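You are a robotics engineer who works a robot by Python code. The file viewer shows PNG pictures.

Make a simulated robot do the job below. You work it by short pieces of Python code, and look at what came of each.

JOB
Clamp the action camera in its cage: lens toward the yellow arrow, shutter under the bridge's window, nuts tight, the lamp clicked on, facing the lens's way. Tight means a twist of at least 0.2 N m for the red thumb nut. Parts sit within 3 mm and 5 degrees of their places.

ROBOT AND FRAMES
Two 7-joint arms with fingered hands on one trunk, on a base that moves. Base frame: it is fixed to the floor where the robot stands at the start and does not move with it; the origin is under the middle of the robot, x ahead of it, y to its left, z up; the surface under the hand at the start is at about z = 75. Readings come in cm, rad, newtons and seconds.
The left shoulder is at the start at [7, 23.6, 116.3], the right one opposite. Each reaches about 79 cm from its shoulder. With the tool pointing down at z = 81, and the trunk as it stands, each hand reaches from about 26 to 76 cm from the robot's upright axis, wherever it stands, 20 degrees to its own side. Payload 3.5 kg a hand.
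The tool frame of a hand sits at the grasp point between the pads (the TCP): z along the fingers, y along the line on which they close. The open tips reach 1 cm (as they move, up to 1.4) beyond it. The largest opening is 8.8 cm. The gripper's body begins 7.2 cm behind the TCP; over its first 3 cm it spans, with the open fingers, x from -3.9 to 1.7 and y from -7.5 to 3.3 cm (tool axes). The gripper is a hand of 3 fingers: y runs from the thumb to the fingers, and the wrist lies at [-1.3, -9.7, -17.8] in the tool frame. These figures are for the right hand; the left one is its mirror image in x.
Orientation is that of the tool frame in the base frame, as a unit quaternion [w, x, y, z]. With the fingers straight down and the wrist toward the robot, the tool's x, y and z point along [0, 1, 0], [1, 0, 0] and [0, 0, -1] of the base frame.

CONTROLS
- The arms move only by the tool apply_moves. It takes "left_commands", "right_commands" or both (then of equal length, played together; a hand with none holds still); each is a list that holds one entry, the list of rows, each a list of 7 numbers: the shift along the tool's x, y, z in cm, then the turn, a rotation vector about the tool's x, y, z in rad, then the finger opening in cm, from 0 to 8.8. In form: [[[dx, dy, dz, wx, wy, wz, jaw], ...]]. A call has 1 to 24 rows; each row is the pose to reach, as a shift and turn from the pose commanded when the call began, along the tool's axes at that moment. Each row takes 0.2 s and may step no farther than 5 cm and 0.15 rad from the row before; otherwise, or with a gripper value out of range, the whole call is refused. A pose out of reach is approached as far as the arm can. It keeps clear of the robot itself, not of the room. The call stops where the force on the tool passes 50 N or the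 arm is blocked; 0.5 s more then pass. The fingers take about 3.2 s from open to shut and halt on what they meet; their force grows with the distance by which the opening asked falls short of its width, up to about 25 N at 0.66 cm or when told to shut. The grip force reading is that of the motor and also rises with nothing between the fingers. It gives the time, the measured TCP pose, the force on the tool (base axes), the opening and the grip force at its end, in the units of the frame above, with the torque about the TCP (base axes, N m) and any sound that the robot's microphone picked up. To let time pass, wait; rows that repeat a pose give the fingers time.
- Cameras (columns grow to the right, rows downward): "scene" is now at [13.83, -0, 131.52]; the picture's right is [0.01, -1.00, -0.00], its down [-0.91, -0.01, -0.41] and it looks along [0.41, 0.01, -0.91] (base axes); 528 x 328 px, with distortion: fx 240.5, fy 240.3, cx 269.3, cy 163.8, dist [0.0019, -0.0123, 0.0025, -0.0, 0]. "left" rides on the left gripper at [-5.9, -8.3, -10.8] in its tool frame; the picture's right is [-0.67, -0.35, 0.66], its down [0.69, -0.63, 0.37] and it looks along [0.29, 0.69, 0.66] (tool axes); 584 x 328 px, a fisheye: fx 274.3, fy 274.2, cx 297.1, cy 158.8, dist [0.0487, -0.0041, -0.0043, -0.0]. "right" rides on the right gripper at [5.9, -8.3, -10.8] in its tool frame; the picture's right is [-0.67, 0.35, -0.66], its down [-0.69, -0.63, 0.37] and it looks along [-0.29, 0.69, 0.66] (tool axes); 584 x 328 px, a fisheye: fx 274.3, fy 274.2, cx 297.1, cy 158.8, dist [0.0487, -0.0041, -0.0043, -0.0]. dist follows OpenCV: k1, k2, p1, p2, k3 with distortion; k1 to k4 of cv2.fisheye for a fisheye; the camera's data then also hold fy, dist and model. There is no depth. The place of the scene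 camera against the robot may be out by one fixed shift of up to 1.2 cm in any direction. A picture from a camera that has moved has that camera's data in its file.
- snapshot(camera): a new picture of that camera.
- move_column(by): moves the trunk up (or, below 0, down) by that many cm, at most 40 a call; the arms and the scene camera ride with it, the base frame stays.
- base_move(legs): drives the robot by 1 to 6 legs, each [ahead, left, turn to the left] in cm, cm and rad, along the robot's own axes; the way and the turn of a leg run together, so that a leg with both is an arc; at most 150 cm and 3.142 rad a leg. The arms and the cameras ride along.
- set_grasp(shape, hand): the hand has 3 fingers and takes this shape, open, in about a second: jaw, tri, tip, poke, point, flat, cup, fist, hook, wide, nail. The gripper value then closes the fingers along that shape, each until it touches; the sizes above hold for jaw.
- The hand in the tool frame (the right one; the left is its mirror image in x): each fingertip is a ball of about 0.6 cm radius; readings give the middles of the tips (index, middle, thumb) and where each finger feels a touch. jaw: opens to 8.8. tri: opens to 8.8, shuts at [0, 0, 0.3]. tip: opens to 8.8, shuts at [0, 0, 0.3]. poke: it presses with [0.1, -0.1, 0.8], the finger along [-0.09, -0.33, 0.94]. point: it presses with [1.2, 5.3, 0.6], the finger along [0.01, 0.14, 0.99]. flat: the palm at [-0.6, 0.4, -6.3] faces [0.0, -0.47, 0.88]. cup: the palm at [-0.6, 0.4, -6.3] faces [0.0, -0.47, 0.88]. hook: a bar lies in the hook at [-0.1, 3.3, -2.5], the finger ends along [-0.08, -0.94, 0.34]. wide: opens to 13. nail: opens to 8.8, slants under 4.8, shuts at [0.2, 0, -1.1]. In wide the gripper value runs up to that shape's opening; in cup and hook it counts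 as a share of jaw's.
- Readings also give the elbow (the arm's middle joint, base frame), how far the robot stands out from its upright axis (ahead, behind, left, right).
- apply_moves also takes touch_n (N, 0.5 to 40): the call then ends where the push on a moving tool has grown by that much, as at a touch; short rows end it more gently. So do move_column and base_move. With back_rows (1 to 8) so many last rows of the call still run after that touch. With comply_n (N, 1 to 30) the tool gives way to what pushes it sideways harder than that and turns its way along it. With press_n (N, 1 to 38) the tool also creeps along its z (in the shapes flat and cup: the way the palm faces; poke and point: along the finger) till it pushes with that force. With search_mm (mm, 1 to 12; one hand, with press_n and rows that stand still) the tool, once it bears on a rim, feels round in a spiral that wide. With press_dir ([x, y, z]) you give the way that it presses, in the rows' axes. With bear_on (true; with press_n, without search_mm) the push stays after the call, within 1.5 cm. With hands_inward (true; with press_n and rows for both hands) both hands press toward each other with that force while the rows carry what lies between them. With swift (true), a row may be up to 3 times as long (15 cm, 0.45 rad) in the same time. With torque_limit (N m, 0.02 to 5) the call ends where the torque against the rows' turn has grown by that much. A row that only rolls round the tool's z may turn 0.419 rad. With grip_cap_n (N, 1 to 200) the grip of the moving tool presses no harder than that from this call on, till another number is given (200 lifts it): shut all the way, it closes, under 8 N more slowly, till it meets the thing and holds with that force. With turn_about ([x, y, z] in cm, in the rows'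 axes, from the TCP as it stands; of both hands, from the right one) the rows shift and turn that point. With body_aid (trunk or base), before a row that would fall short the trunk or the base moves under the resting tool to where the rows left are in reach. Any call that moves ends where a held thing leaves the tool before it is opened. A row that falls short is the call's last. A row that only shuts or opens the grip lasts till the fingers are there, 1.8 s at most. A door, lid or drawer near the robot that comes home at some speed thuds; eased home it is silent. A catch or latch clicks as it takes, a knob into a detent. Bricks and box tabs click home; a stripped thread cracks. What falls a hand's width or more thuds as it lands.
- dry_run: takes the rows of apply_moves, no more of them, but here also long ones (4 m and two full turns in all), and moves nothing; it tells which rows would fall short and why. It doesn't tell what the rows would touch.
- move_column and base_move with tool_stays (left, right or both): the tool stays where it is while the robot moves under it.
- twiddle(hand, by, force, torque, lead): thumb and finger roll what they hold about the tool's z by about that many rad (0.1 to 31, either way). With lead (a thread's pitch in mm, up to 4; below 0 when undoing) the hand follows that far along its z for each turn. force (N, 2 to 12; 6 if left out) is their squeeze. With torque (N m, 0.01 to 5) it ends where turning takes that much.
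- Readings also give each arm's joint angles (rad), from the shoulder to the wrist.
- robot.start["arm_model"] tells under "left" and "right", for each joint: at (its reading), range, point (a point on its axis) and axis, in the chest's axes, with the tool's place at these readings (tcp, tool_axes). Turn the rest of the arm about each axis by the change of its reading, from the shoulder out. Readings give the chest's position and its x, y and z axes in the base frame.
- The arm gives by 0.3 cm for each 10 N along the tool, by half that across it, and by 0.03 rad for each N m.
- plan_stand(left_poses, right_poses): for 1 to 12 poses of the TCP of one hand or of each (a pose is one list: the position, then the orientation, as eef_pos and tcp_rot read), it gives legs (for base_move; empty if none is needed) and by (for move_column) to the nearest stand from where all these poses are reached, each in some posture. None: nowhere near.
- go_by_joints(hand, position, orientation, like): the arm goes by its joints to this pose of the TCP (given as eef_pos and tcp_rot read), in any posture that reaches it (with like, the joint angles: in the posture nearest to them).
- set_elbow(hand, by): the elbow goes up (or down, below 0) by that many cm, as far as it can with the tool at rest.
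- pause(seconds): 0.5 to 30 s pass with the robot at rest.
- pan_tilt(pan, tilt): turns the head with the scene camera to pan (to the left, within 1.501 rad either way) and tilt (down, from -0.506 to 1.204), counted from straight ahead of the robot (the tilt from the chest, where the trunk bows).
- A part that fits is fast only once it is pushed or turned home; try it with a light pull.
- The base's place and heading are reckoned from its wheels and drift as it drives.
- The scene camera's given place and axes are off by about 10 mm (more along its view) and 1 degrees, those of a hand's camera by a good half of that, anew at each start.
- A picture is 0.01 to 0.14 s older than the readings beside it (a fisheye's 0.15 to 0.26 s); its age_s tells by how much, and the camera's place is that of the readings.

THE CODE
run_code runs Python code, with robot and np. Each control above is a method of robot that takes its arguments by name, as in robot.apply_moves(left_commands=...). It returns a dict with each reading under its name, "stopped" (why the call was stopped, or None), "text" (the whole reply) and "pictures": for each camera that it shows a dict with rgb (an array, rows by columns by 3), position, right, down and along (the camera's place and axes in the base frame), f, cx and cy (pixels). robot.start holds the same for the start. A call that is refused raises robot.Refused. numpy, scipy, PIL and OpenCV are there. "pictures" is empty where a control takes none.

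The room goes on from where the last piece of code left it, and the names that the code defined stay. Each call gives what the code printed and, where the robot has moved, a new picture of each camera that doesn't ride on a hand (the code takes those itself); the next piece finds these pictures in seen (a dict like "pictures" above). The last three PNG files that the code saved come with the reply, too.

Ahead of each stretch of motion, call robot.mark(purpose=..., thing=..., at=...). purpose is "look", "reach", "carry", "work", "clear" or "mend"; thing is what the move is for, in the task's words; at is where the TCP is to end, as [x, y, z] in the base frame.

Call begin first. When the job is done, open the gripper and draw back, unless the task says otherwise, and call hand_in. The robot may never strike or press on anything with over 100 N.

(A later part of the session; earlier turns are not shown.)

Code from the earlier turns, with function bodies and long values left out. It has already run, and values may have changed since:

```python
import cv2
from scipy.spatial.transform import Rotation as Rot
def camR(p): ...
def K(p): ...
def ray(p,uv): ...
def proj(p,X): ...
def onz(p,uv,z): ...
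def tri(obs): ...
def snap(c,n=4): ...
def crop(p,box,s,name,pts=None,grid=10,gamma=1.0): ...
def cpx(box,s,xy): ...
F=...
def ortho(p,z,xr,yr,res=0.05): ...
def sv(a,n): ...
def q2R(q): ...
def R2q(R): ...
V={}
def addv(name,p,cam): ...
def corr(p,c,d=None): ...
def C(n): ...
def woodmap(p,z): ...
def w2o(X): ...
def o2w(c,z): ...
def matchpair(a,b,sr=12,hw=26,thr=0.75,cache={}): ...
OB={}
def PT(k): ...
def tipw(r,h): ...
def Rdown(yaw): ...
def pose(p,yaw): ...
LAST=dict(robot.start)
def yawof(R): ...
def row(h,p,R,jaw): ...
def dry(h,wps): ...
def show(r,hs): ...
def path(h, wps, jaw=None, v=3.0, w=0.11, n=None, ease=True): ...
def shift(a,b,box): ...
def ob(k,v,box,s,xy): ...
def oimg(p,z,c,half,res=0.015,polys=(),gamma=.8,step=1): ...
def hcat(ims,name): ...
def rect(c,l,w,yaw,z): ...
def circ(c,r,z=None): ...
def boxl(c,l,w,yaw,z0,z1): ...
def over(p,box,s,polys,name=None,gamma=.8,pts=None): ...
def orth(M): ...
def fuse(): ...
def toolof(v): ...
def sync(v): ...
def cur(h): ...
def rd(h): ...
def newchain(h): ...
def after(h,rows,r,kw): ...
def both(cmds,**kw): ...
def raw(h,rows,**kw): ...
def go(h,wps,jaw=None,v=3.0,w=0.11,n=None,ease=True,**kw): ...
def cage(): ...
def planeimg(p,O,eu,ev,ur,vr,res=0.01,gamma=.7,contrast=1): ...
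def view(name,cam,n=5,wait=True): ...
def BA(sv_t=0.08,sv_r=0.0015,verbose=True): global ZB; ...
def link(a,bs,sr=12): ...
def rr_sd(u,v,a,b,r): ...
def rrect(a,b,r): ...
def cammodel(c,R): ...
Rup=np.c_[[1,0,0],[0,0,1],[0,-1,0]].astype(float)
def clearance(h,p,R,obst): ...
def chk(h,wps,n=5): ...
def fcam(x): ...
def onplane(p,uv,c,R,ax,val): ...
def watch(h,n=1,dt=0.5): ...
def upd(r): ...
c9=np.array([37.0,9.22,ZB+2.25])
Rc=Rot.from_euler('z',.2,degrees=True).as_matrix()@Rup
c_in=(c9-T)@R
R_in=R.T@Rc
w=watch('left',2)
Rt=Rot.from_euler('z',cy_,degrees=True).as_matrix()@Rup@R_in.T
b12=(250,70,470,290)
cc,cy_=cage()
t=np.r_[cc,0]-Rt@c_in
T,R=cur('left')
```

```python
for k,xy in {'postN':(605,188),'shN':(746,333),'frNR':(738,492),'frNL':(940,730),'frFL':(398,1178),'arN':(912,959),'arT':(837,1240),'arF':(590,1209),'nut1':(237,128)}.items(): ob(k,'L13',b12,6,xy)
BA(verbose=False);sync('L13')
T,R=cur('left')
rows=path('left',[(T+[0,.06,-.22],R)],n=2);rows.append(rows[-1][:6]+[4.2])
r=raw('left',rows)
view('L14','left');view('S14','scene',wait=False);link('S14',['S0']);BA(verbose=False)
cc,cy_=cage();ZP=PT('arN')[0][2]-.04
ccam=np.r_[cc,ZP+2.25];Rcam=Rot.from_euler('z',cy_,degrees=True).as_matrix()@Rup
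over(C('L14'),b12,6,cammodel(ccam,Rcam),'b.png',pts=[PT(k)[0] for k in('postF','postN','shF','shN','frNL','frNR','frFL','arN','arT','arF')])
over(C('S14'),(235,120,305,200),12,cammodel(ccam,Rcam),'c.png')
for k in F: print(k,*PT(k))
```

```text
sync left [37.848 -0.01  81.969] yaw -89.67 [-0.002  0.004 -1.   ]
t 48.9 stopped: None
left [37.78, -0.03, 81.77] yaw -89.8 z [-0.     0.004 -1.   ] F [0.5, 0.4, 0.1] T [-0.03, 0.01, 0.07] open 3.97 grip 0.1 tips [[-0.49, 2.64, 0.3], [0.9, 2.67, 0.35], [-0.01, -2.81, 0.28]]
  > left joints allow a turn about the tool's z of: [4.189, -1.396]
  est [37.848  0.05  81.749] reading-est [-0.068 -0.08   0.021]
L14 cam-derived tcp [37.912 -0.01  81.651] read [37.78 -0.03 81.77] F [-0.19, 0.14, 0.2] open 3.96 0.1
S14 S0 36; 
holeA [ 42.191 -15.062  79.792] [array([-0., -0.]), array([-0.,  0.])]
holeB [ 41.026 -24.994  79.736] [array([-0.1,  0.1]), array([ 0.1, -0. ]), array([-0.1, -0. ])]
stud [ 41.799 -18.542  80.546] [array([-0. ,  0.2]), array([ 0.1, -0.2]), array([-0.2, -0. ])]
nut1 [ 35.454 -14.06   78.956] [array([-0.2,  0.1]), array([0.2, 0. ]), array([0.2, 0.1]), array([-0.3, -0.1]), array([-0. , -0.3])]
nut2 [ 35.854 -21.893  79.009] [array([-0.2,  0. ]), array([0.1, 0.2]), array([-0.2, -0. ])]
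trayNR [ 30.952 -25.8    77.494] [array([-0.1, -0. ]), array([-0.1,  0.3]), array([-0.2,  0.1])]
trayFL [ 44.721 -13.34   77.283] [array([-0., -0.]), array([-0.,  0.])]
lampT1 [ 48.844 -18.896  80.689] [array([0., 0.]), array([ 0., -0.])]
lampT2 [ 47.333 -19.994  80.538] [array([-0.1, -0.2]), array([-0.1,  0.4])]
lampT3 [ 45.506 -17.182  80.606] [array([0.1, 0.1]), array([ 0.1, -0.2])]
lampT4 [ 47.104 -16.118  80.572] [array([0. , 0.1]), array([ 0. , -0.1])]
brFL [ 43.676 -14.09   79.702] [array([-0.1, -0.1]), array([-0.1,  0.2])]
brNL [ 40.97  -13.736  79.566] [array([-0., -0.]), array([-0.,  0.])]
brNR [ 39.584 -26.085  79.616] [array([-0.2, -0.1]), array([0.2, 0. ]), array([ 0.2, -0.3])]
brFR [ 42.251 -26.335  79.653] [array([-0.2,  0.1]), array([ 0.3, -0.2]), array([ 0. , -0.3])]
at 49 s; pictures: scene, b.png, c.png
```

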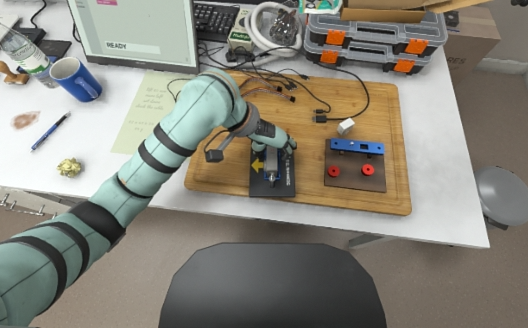

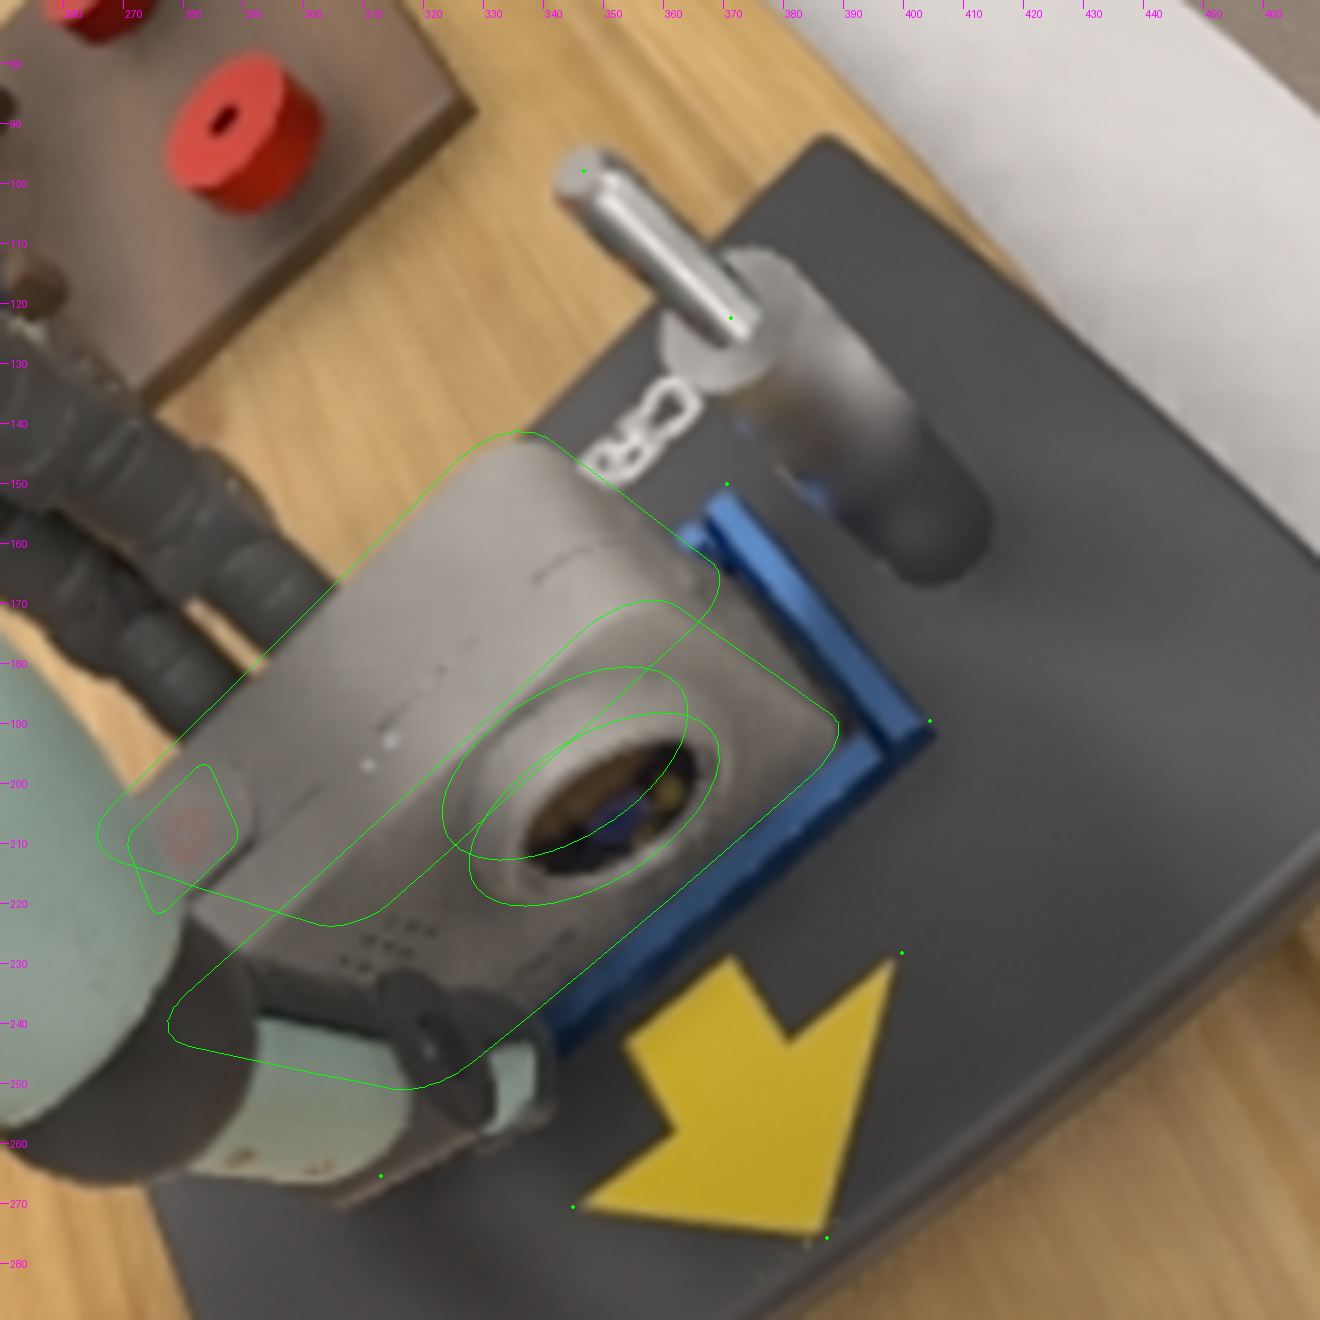

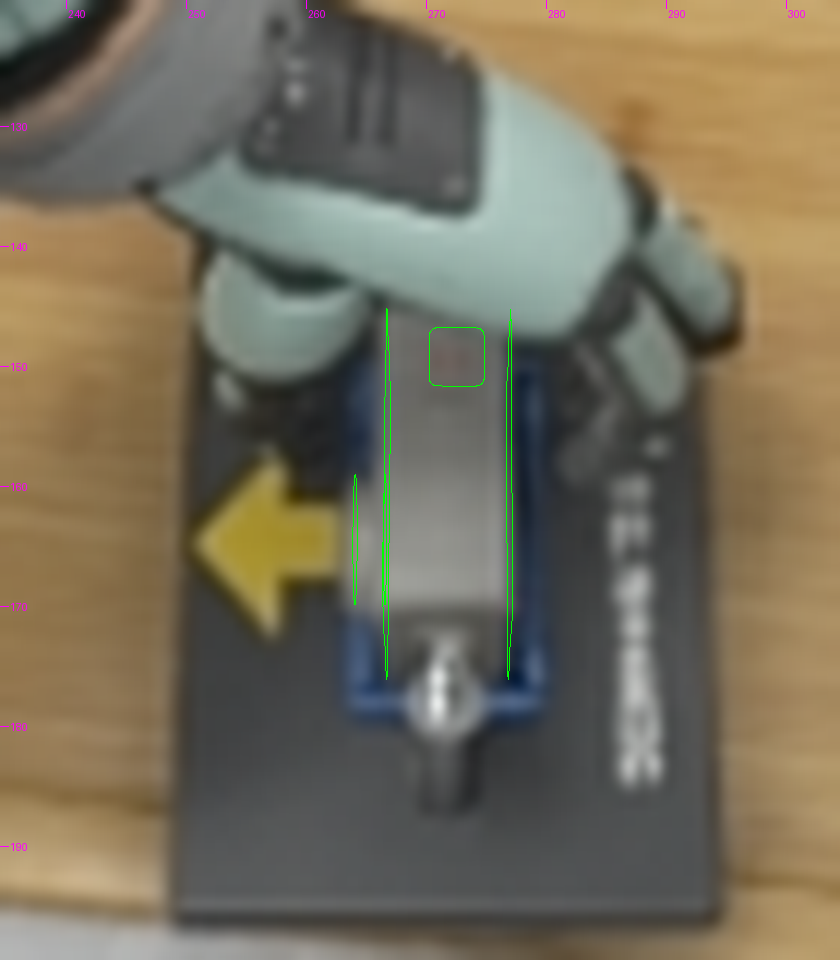

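```python
hA,hB=PT('holeA')[0],PT('holeB')[0];bc=(hA+hB)/2;byaw=np.degrees(np.arctan2(*(hA-hB)[[1,0]]))-90;print(bc,byaw)
T,R=cur('left')
robot.mark(purpose='reach',thing='bridge',at=[float(bc[0]),float(bc[1]),79.7])
N=14
rl=path('left',[(T+[0,0,4],R),(T+[1,5,8],R),([42.5,16.5,90],-90)],n=N)
rr=path('right',[([bc[0],bc[1]-1,89],byaw),([bc[0],bc[1],83.5],byaw)],jaw=4.6,n=N)
r=both({'left':rl,'right':rr})
view('R1','right');view('L15','left',wait=False);view('S15','scene',wait=False)
link('R1',['R0','L0','L1','S0','L6'],sr=16);link('L15',['L6','L10','L1','L2']);link('S15',['S0']);BA();sync('R1');sync('L15')
live=[k for k in OB if k not in('scrA','scrB','led','mic1','mic2','shut')]
over(C('R1'),(0,0,584,328),2.5,[],'a.png',pts=[PT(k)[0] for k in live])
over(C('L15'),(220,0,420,170),7,cammodel(ccam,Rcam),'b.png',pts=[PT(k)[0] for k in live])
over(C('S15'),(235,120,305,200),12,cammodel(ccam,Rcam),'c.png')
```

```text
[ 41.608 -20.028  79.764] -6.690661099173397
t 53.2 stopped: None
left [42.35, 16.62, 90.15] yaw -89.7 z [ 0.006  0.    -1.   ] F [-0.6, -0.3, 0.4] T [0.0, 0.03, 0.01] open 3.97 grip 0.1 tips [[-0.49, 2.64, 0.3], [0.9, 2.67, 0.35], [-0.01, -2.81, 0.28]]
right [41.4, -19.91, 83.77] yaw -6.6 z [-0.004 -0.001 -1.   ] F [-0.6, 0.0, 0.5] T [0.0, 0.02, 0.04] open 4.54 grip 0.0 tips [[0.41, 2.84, 0.28], [-0.91, 2.88, 0.36], [0.06, -3.04, 0.21]]
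  > left joints allow a turn about the tool's z of: [4.014, -1.92]
  > right joints allow a turn about the tool's z of: [0.524, -5.411]
  est [42.5 16.5 90. ] reading-est [-0.15  0.12  0.15]
  est [ 41.608 -20.028  83.5  ] reading-est [-0.208  0.118  0.27 ]
R1 cam-derived tcp [ 41.378 -19.977  83.641] read [ 41.41 -19.93  83.76] F [-0.21, -0.02, -0.27] open 4.54 0.1
L15 cam-derived tcp [42.526 16.567 90.083] read [42.35 16.61 90.15] F [0.08, -0.22, -0.13] open 3.97 0.1
R1 R0 6; R1 L0 3; R1 L1 5; R1 S0 6; R1 L6 5; 
L15 L6 10; L15 L10 3; L15 L1 15; L15 L2 6; 
S15 S0 33; 
scene [0.125 0.018 1.773] [-0.557 -0.264  0.264] sd [0.143 0.139 0.137]
left [-0.161  0.156 -0.795] [ 0.309 -0.233  0.054] sd [0.044 0.043 0.071]
right [-0.198 -0.292 -0.067] [ 0.004  0.216 -0.108] sd [0.114 0.1   0.109]
ZB 76.74 0.07 rms [(1300, 1.0, 0.16), (438, 0.37, 0.2), (12, 0.49, 0.48), (174, 0.4, 0.2)]
{'L11': [0.02, 0.01, -0.02], 'L12': [-0.0, -0.0, -0.02], 'S12': [-0.01, -0.0, 0.01], 'L13': [-0.01, 0.02, -0.0], 'L14': [0.0, -0.0, 0.0], 'S14': [-0.01, -0.0, -0.01], 'R1': [-0.03, 0.0, -0.02], 'L15': [-0.0, -0.04, 0.05], 'S15': [0.0, 0.0, 0.01]}
sync right [ 41.442 -19.95   83.63 ] yaw -6.57 [-0.003 -0.001 -1.   ]
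sync left [42.445 16.471 90.031] yaw -89.65 [ 0.007  0.003 -1.   ]
at 54 s; pictures: scene, a.png, b.png, c.png
```

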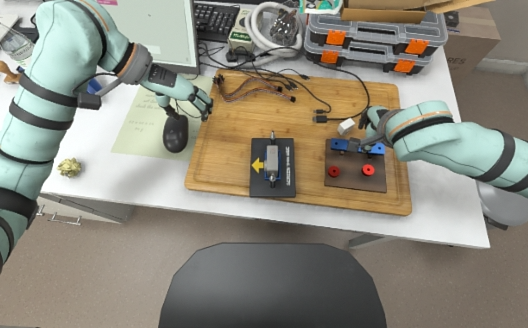

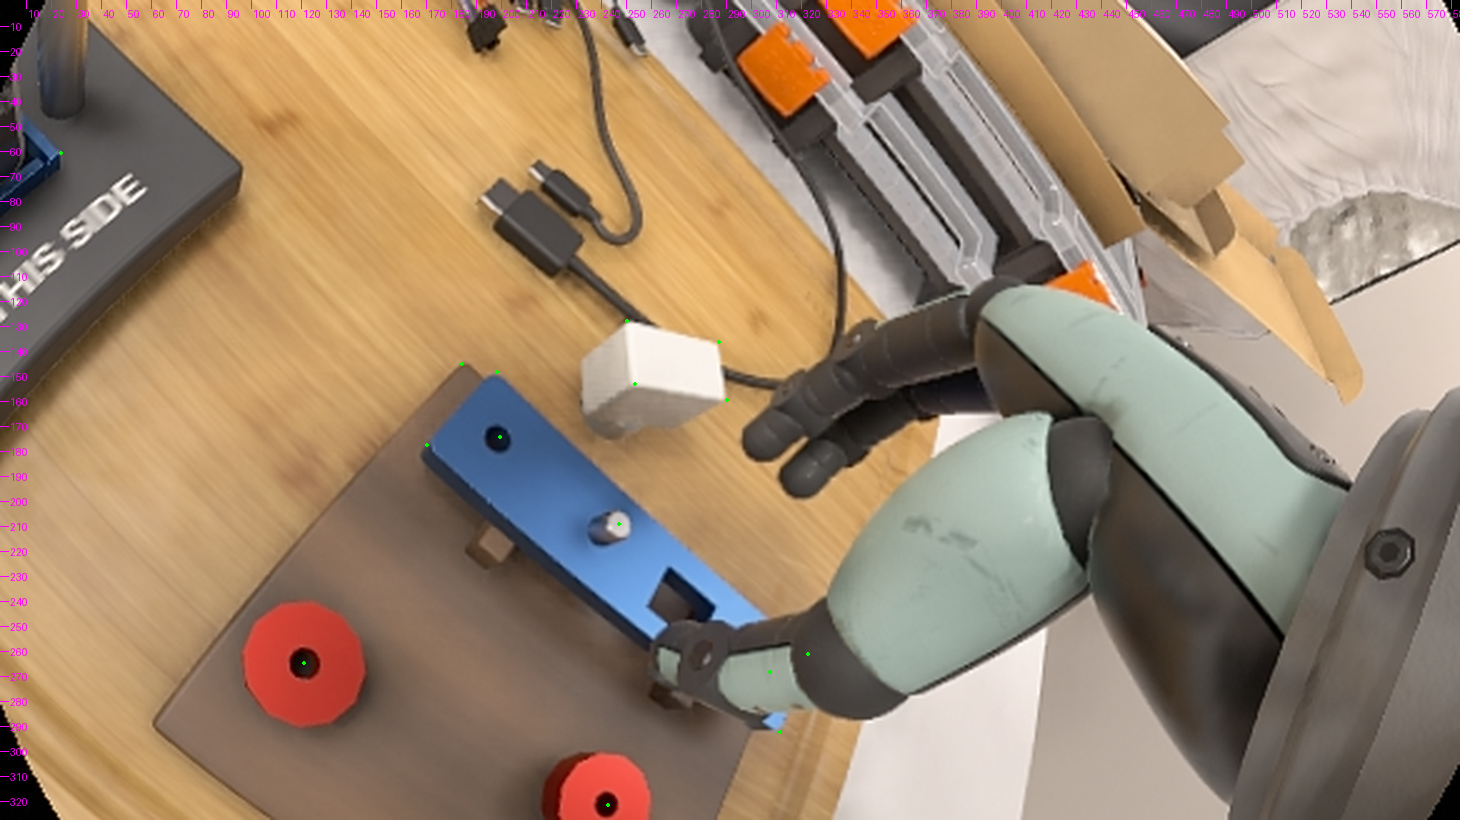

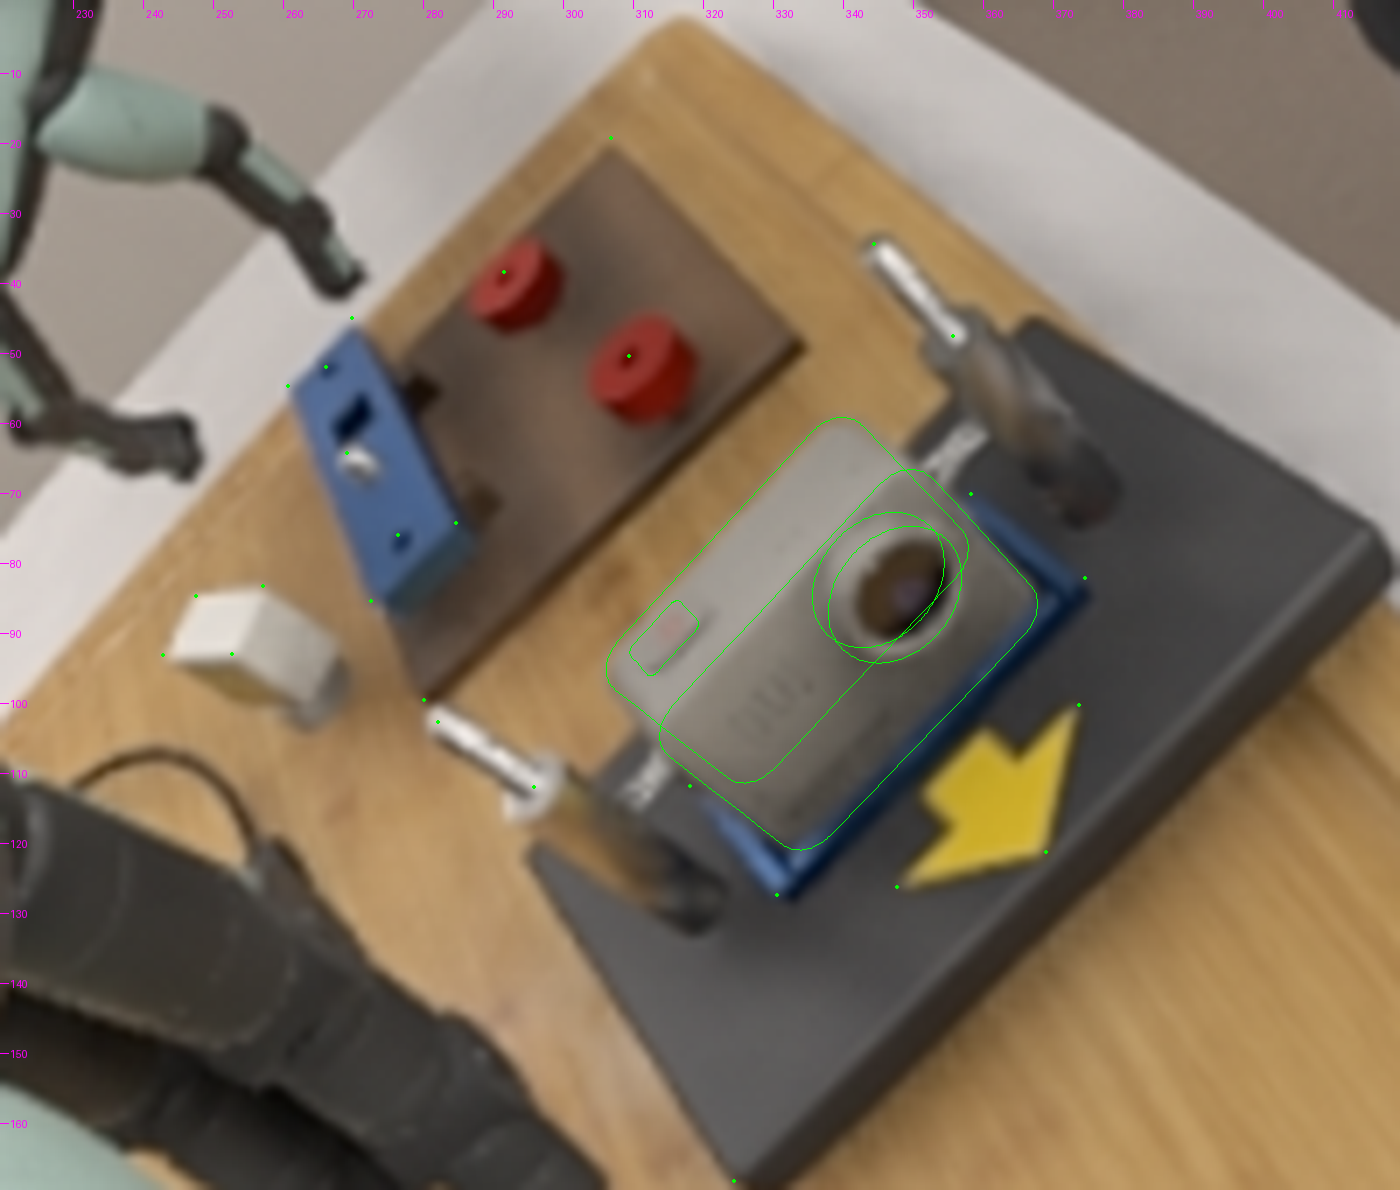

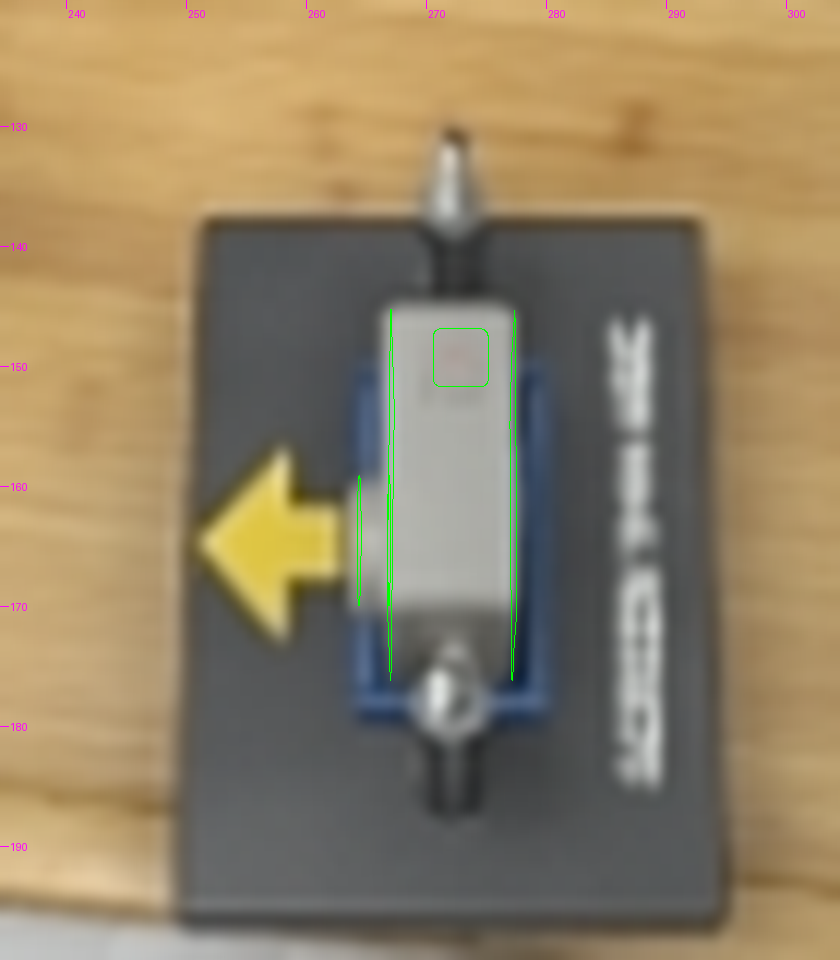

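```python
def blob(p,uv,r=7,dark=True,ch=None):
    # centroid of a dark (or bright) blob near uv
    a=np.asarray(p['rgb'],float);a=a.max(2) if ch is None else a[...,ch]
    u0,v0=int(round(uv[0])),int(round(uv[1]));w=a[max(v0-r,0):v0+r+1,u0-r:u0+r+1].astype(np.float32)
    W=cv2.resize(w,None,fx=8,fy=8,interpolation=cv2.INTER_CUBIC)
    if not dark: W=-W
    bg=np.median(np.r_[W[0],W[-1],W[:,0],W[:,-1]]);th=(np.percentile(W,3)+bg)/2
    n,lab,stt,cen=cv2.connectedComponentsWithStats((W<th).astype(np.uint8))
    i=1+np.argmin(np.linalg.norm(cen[1:]-(np.array(uv)-[u0-r,max(v0-r,0)]+.5)*8,axis=1)+1000*(stt[1:,4]<100))
    cnt=max(cv2.findContours((lab==i).astype(np.uint8),cv2.RETR_EXTERNAL,cv2.CHAIN_APPROX_NONE)[0],key=len)
    e=cv2.fitEllipse(cv2.convexHull(cnt));return (np.array(e[0])+.5)/8-.5+[u0-r,max(v0-r,0)],np.array(e[1])/8
for k in('holeA','nut1','nut2'):
    c,sz=blob(V['R1'],proj(C('R1'),PT(k)[0]),r=9);print(k,c,sz,sz/274*np.linalg.norm(PT(k)[0]-C('R1')['position']));OB[k]['R1']=c
b13=(155,115,305,265)
crop(V['R1'],b13,8,'a.png',gamma=.8,pts=[OB['holeA']['R1']])
hcat([oimg(C('R1'),79.7,(41.6,-20),(3,7.5),res=.0125)],'b.png')
crop(V['R1'],(85,225,275,328),7,'c.png',gamma=.8,pts=[OB['nut1']['R1'],OB['nut2']['R1']])
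```

```text
holeA [198.575 175.154] [ 9.747 11.269] [0.602 0.696]
nut1 [121.342 264.966] [11.985 12.43 ] [0.683 0.709]
nut2 [242.065 321.428] [8.963 9.965] [0.59  0.655]
at 54 s; pictures: a.png, b.png, c.png
```

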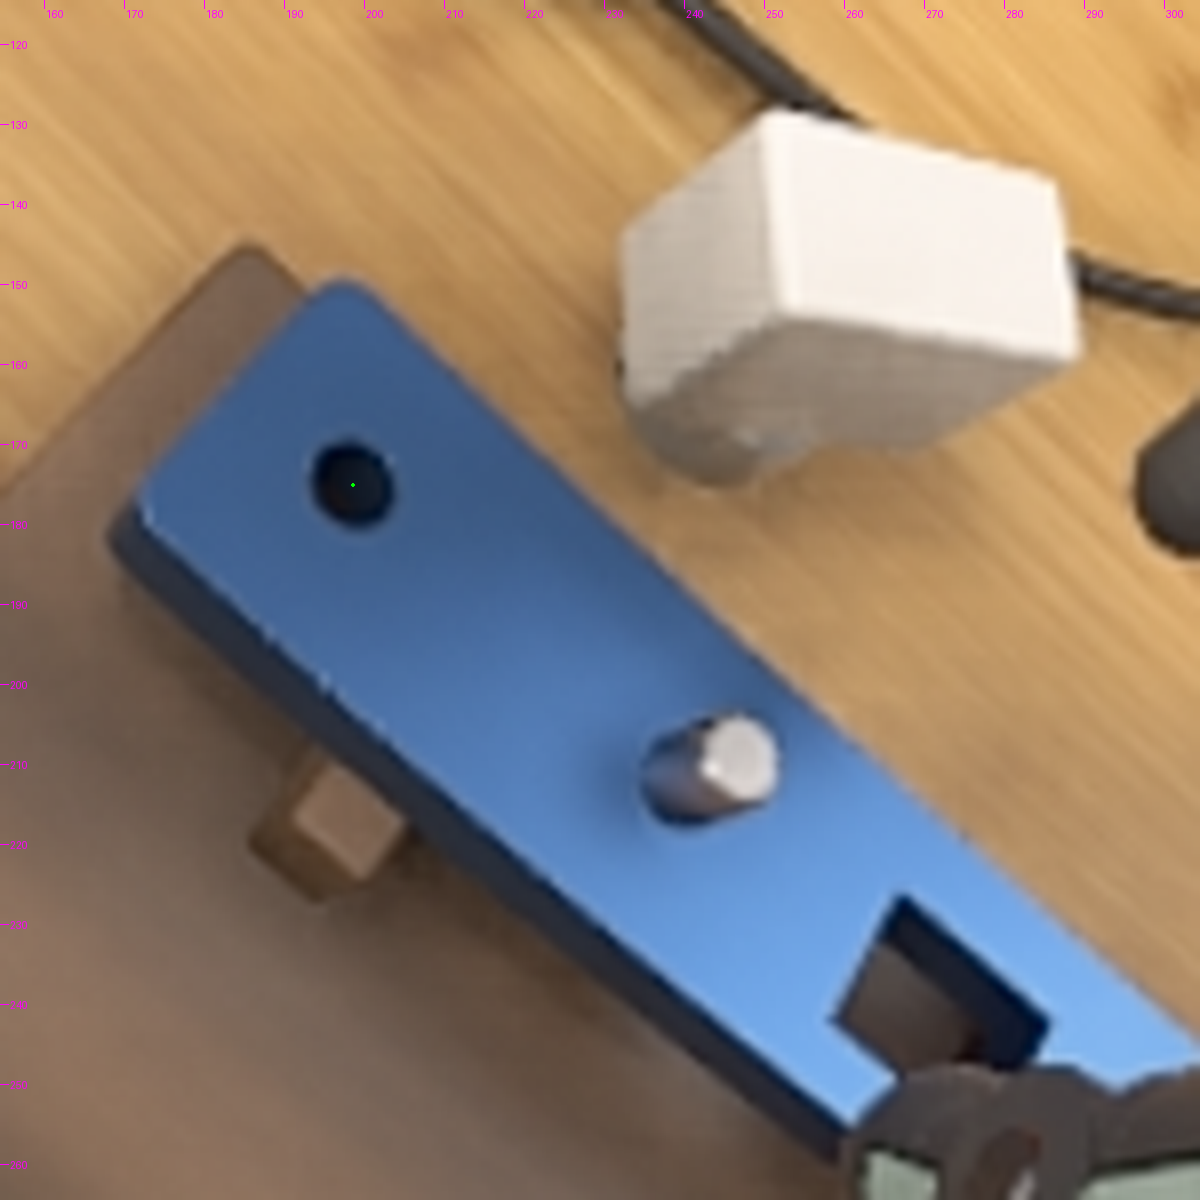

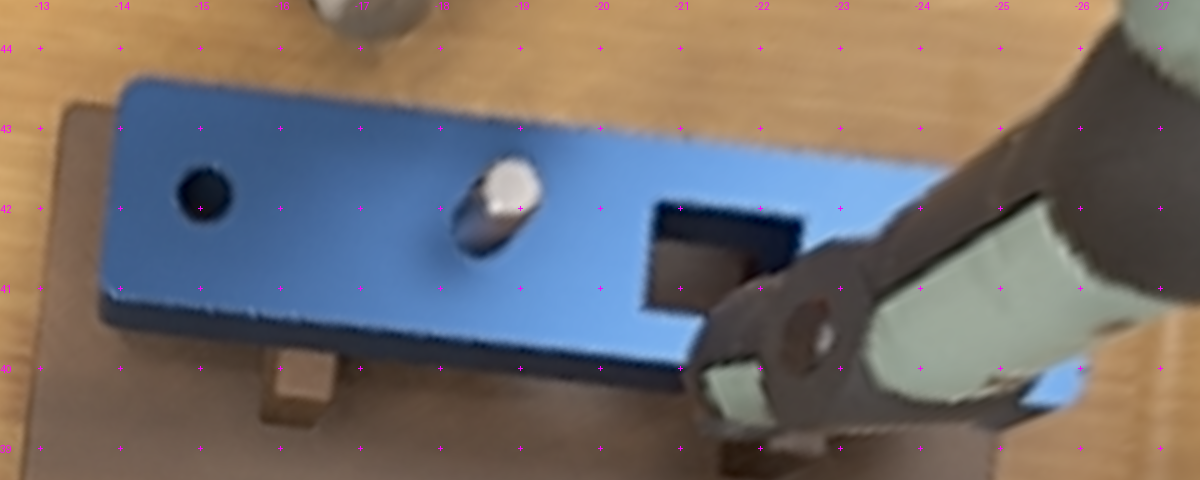

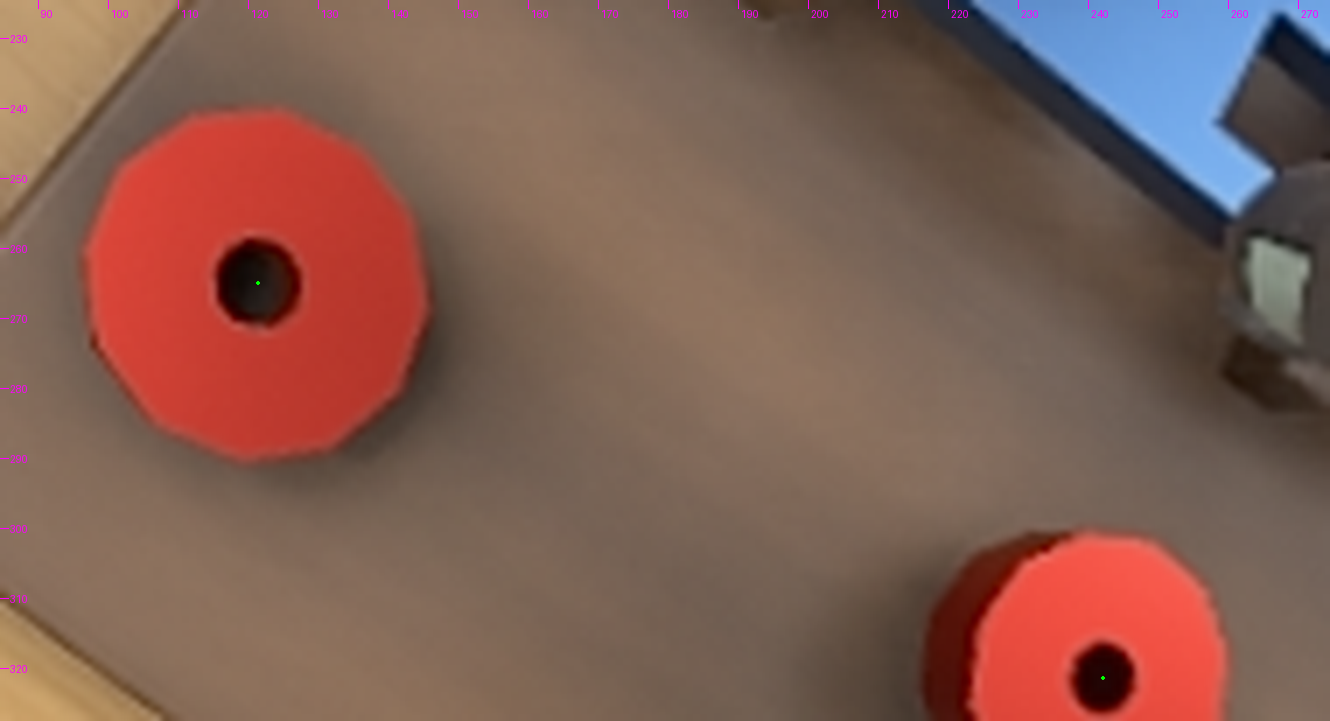

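```python
for k,xy in {'stud':(741,758),'lampT4':(767,103),'lampT1':(1057,180),'lampT2':(1085,358),'lampT3':(788,316),'trayFL':(248,238)}.items(): ob(k,'R1',b13,8,xy)
for k in('holeA','holeB','nut2'):
    c,sz=blob(V['R0'],OB[k]['R0'],r=5);print(k,c-OB[k]['R0']);OB[k]['R0']=c
for k in('brFL','brNL','brNR','brFR'): OB.pop(k)
BA();sync('R1')
for k in('holeA','holeB','stud','nut1','nut2','lampT1','lampT2','lampT3','lampT4'): print(k,*PT(k))
hA,hB=PT('holeA')[0],PT('holeB')[0];bc=(hA+hB)/2;byaw=np.degrees(np.arctan2(*(hA-hB)[[1,0]]))-90;print(bc,byaw)
Rb=Rdown(byaw);print('side',onplane(C('R1'),cpx(b13,8,[(500,838),(490,882)]),bc,Rb,1,-1.4))
gz=bc[2]-0.42+0.33
robot.mark(purpose='reach',thing='bridge',at=[float(bc[0]),float(bc[1]),float(gz)])
rows=path('right',[([bc[0],bc[1],81.5],byaw),([bc[0],bc[1],gz],byaw)],v=1.1)
rows.append(rows[-1][:6]+[0])
r=raw('right',rows,grip_cap_n=5)
view('R2','right');link('R2',['R1','R0','L1']);BA(verbose=False);sync('R2');print(LAST.get('right_touch'))
live=[k for k in OB if k not in('scrA','scrB','led','mic1','mic2','shut')]
b14=(180,100,380,290)
over(C('R2'),b14,6,[],'a.png',pts=[PT(k)[0] for k in live])
crop(snap('left'),(220,10,330,110),10,'b.png',gamma=.7)
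```

```text
holeA [0.079 0.223]
holeB [0.125 0.085]
nut2 [0.029 0.212]
scene [0.13  0.023 1.767] [-0.554 -0.269  0.276] sd [0.142 0.14  0.137]
left [-0.161  0.155 -0.795] [ 0.307 -0.231  0.061] sd [0.044 0.043 0.071]
right [-0.207 -0.302 -0.075] [-0.022  0.229 -0.107] sd [0.107 0.096 0.108]
ZB 76.74 0.07 rms [(1300, 1.0, 0.16), (435, 0.38, 0.22), (12, 0.49, 0.47), (174, 0.4, 0.19)]
{'L11': [0.02, 0.01, -0.02], 'L12': [-0.0, -0.0, -0.02], 'S12': [-0.01, -0.0, 0.01], 'L13': [-0.01, 0.02, -0.0], 'L14': [0.0, -0.0, -0.0], 'S14': [-0.01, -0.0, -0.01], 'R1': [-0.03, -0.0, -0.02], 'L15': [-0.01, -0.04, 0.05], 'S15': [0.0, 0.0, 0.01]}
sync right [ 41.446 -19.952  83.63 ] yaw -6.57 [-0.004 -0.002 -1.   ]
holeA [ 42.172 -15.061  79.745] [array([-0.1,  0.1]), array([-0., -0.]), array([ 0.5, -0.2])]
holeB [ 41.015 -24.999  79.731] [array([-0.1,  0.1]), array([ 0.1, -0.1]), array([-0.1, -0.1])]
stud [ 41.784 -18.532  80.554] [array([-0.1,  0.2]), array([ 0.2, -0.2]), array([-0.2, -0.1]), array([0.1, 0. ])]
nut1 [ 35.447 -14.062  78.959] [array([-0.1,  0. ]), array([0.3, 0. ]), array([0.2, 0. ]), array([-0.2, -0.1]), array([ 0. , -0.3]), array([-0.2, -0.3])]
nut2 [ 35.837 -21.887  79.001] [array([-0.2,  0.1]), array([0.1, 0. ]), array([-0.1, -0.1]), array([0.3, 0.1])]
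lampT1 [ 48.824 -18.899  80.678] [array([-0. ,  0.1]), array([0. , 0.1]), array([ 0.1, -0.3])]
lampT2 [ 47.315 -19.98   80.569] [array([-0.2, -0.2]), array([-0.1,  0.3]), array([0.1, 0.3])]
lampT3 [ 45.476 -17.188  80.598] [array([0.1, 0.2]), array([ 0.1, -0.1]), array([ 0.1, -0.6])]
lampT4 [ 47.082 -16.106  80.623] [array([0., 0.]), array([-0. , -0.2]), array([0. , 0.4])]
[ 41.593 -20.03   79.738] -6.643063723849451
side [[ 2.501 -1.4    0.049]
 [ 2.18  -1.4    0.783]]
t 57.0 stopped: None
right [41.6, -19.97, 79.8] yaw -6.6 z [-0.004 -0.001 -1.   ] F [-0.2, -0.9, -0.3] T [0.01, 0.01, 0.02] open 2.28 grip 5.0 tips [[0.47, 1.68, 0.43], [-0.93, 1.79, 0.3], [-0.05, -1.9, 0.31]]
  > right_touch: [[0.45, 1.32, 0.45], [-0.86, 1.28, 0.22], [0.01, -1.48, 0.24]]
  > right joints allow a turn about the tool's z of: [1.222, -1.047]
  est [ 41.593 -20.03   79.648] reading-est [0.007 0.06  0.152]
R2 cam-derived tcp [ 41.588 -20.065  79.693] read [ 41.6  -19.96  79.81] F [0.42, -0.02, 0.71] open 2.18 5.3
R2 R1 14; R2 R0 7; R2 L1 5; 
sync right [ 41.624 -19.993  79.706] yaw -6.57 [-0.004 -0.001 -1.   ]
[[0.49, 1.3, 0.41], [-0.93, 1.36, 0.26], [0.03, -1.45, 0.27]]
at 57 s; pictures: scene, a.png, b.png
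```

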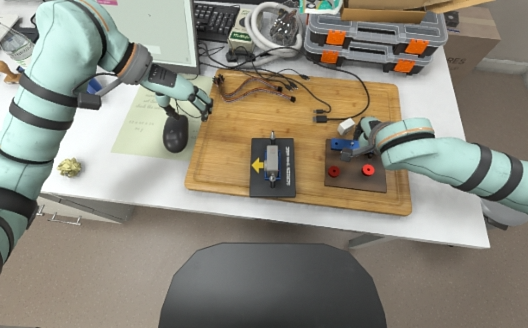

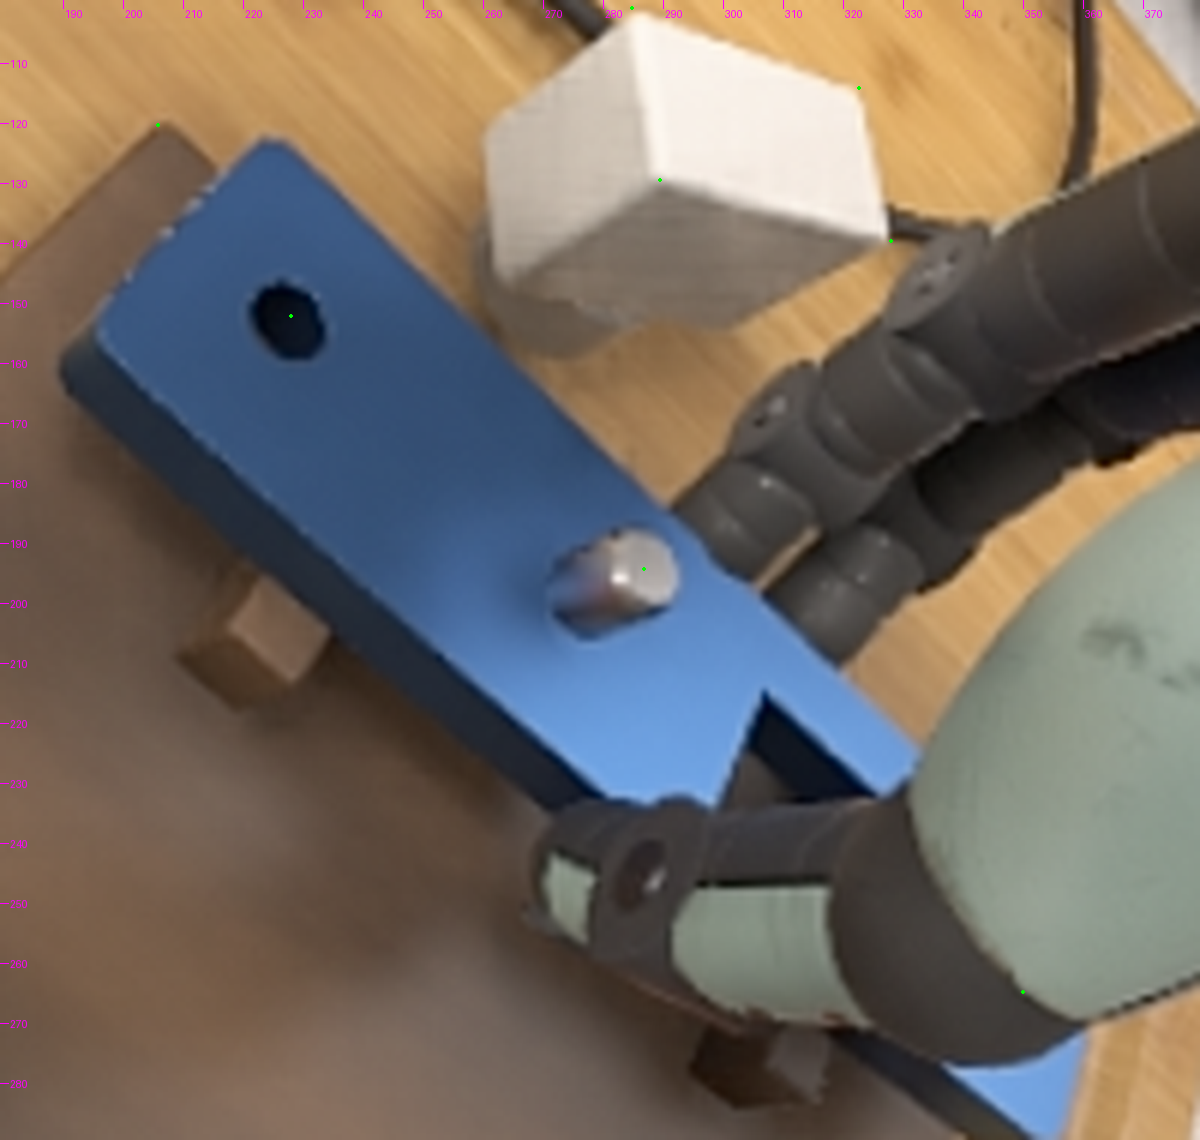

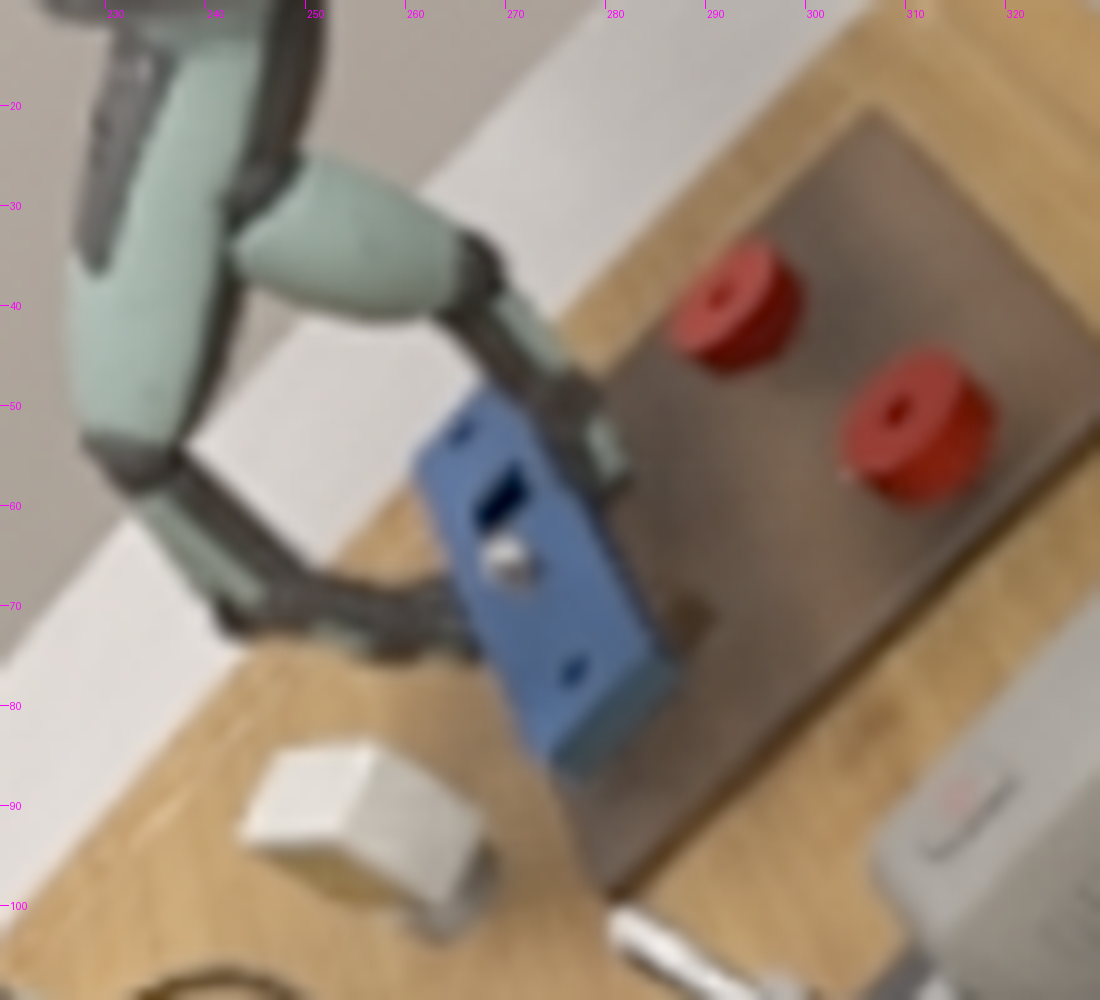

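```python
cc,cy_=cage()
T,R=cur('right');b_in=(bc-T)@R;Rb_in=R.T@Rb;print(b_in)
robot.mark(purpose='carry',thing='bridge',at=[float(cc[0]),float(cc[1]),83.7])
r=go('right',[(T+[0,0,.8],R)],n=3)
w=watch('right',2)
hcat([crop(p,(185,110,365,300),3,None,gamma=.8) for p in [V['R2']]+w],'a.png')
for p in [V['R2']]+w: print(blob(p,(227.5,153),r=10,ch=2))
```

```text
[-0.041 -0.026 -0.032]
t 58.3 stopped: None
right [41.69, -20.04, 80.62] yaw -6.6 z [-0.004 -0.001 -1.   ] F [0.0, -0.2, -0.9] T [0.01, 0.01, 0.02] open 2.19 grip 4.5 tips [[0.47, 1.68, 0.43], [-0.93, 1.79, 0.3], [0.1, -2.05, 0.31]]
  > right_touch: [[0.45, 1.27, 0.38], [-0.84, 1.29, 0.27], [0.03, -1.49, 0.3]]
  > right joints allow a turn about the tool's z of: [1.222, -5.411]
  est [ 41.624 -19.993  80.506] reading-est [ 0.066 -0.047  0.114]
58.8 2.19 5.7 [[0.51, 1.26, 0.43], [-0.94, 1.22, 0.29], [0.03, -1.45, 0.28]] [[0.47, 1.68, 0.43], [-0.93, 1.79, 0.3], [0.1, -2.05, 0.31]] [0.17, -0.07, -0.89]
59.3 2.19 5.4 [[0.44, 1.31, 0.37], [-0.86, 1.27, 0.3], [0.05, -1.41, 0.32]] [[0.47, 1.68, 0.43], [-0.93, 1.79, 0.3], [0.1, -2.05, 0.31]] [0.13, -0.03, -0.57]
(array([227.523, 153.181]), array([10.983, 14.07 ]))
(array([226.015, 153.641]), array([10.973, 13.905]))
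(array([226.005, 153.661]), array([10.996, 13.889]))
at 59 s; pictures: scene, a.png
```

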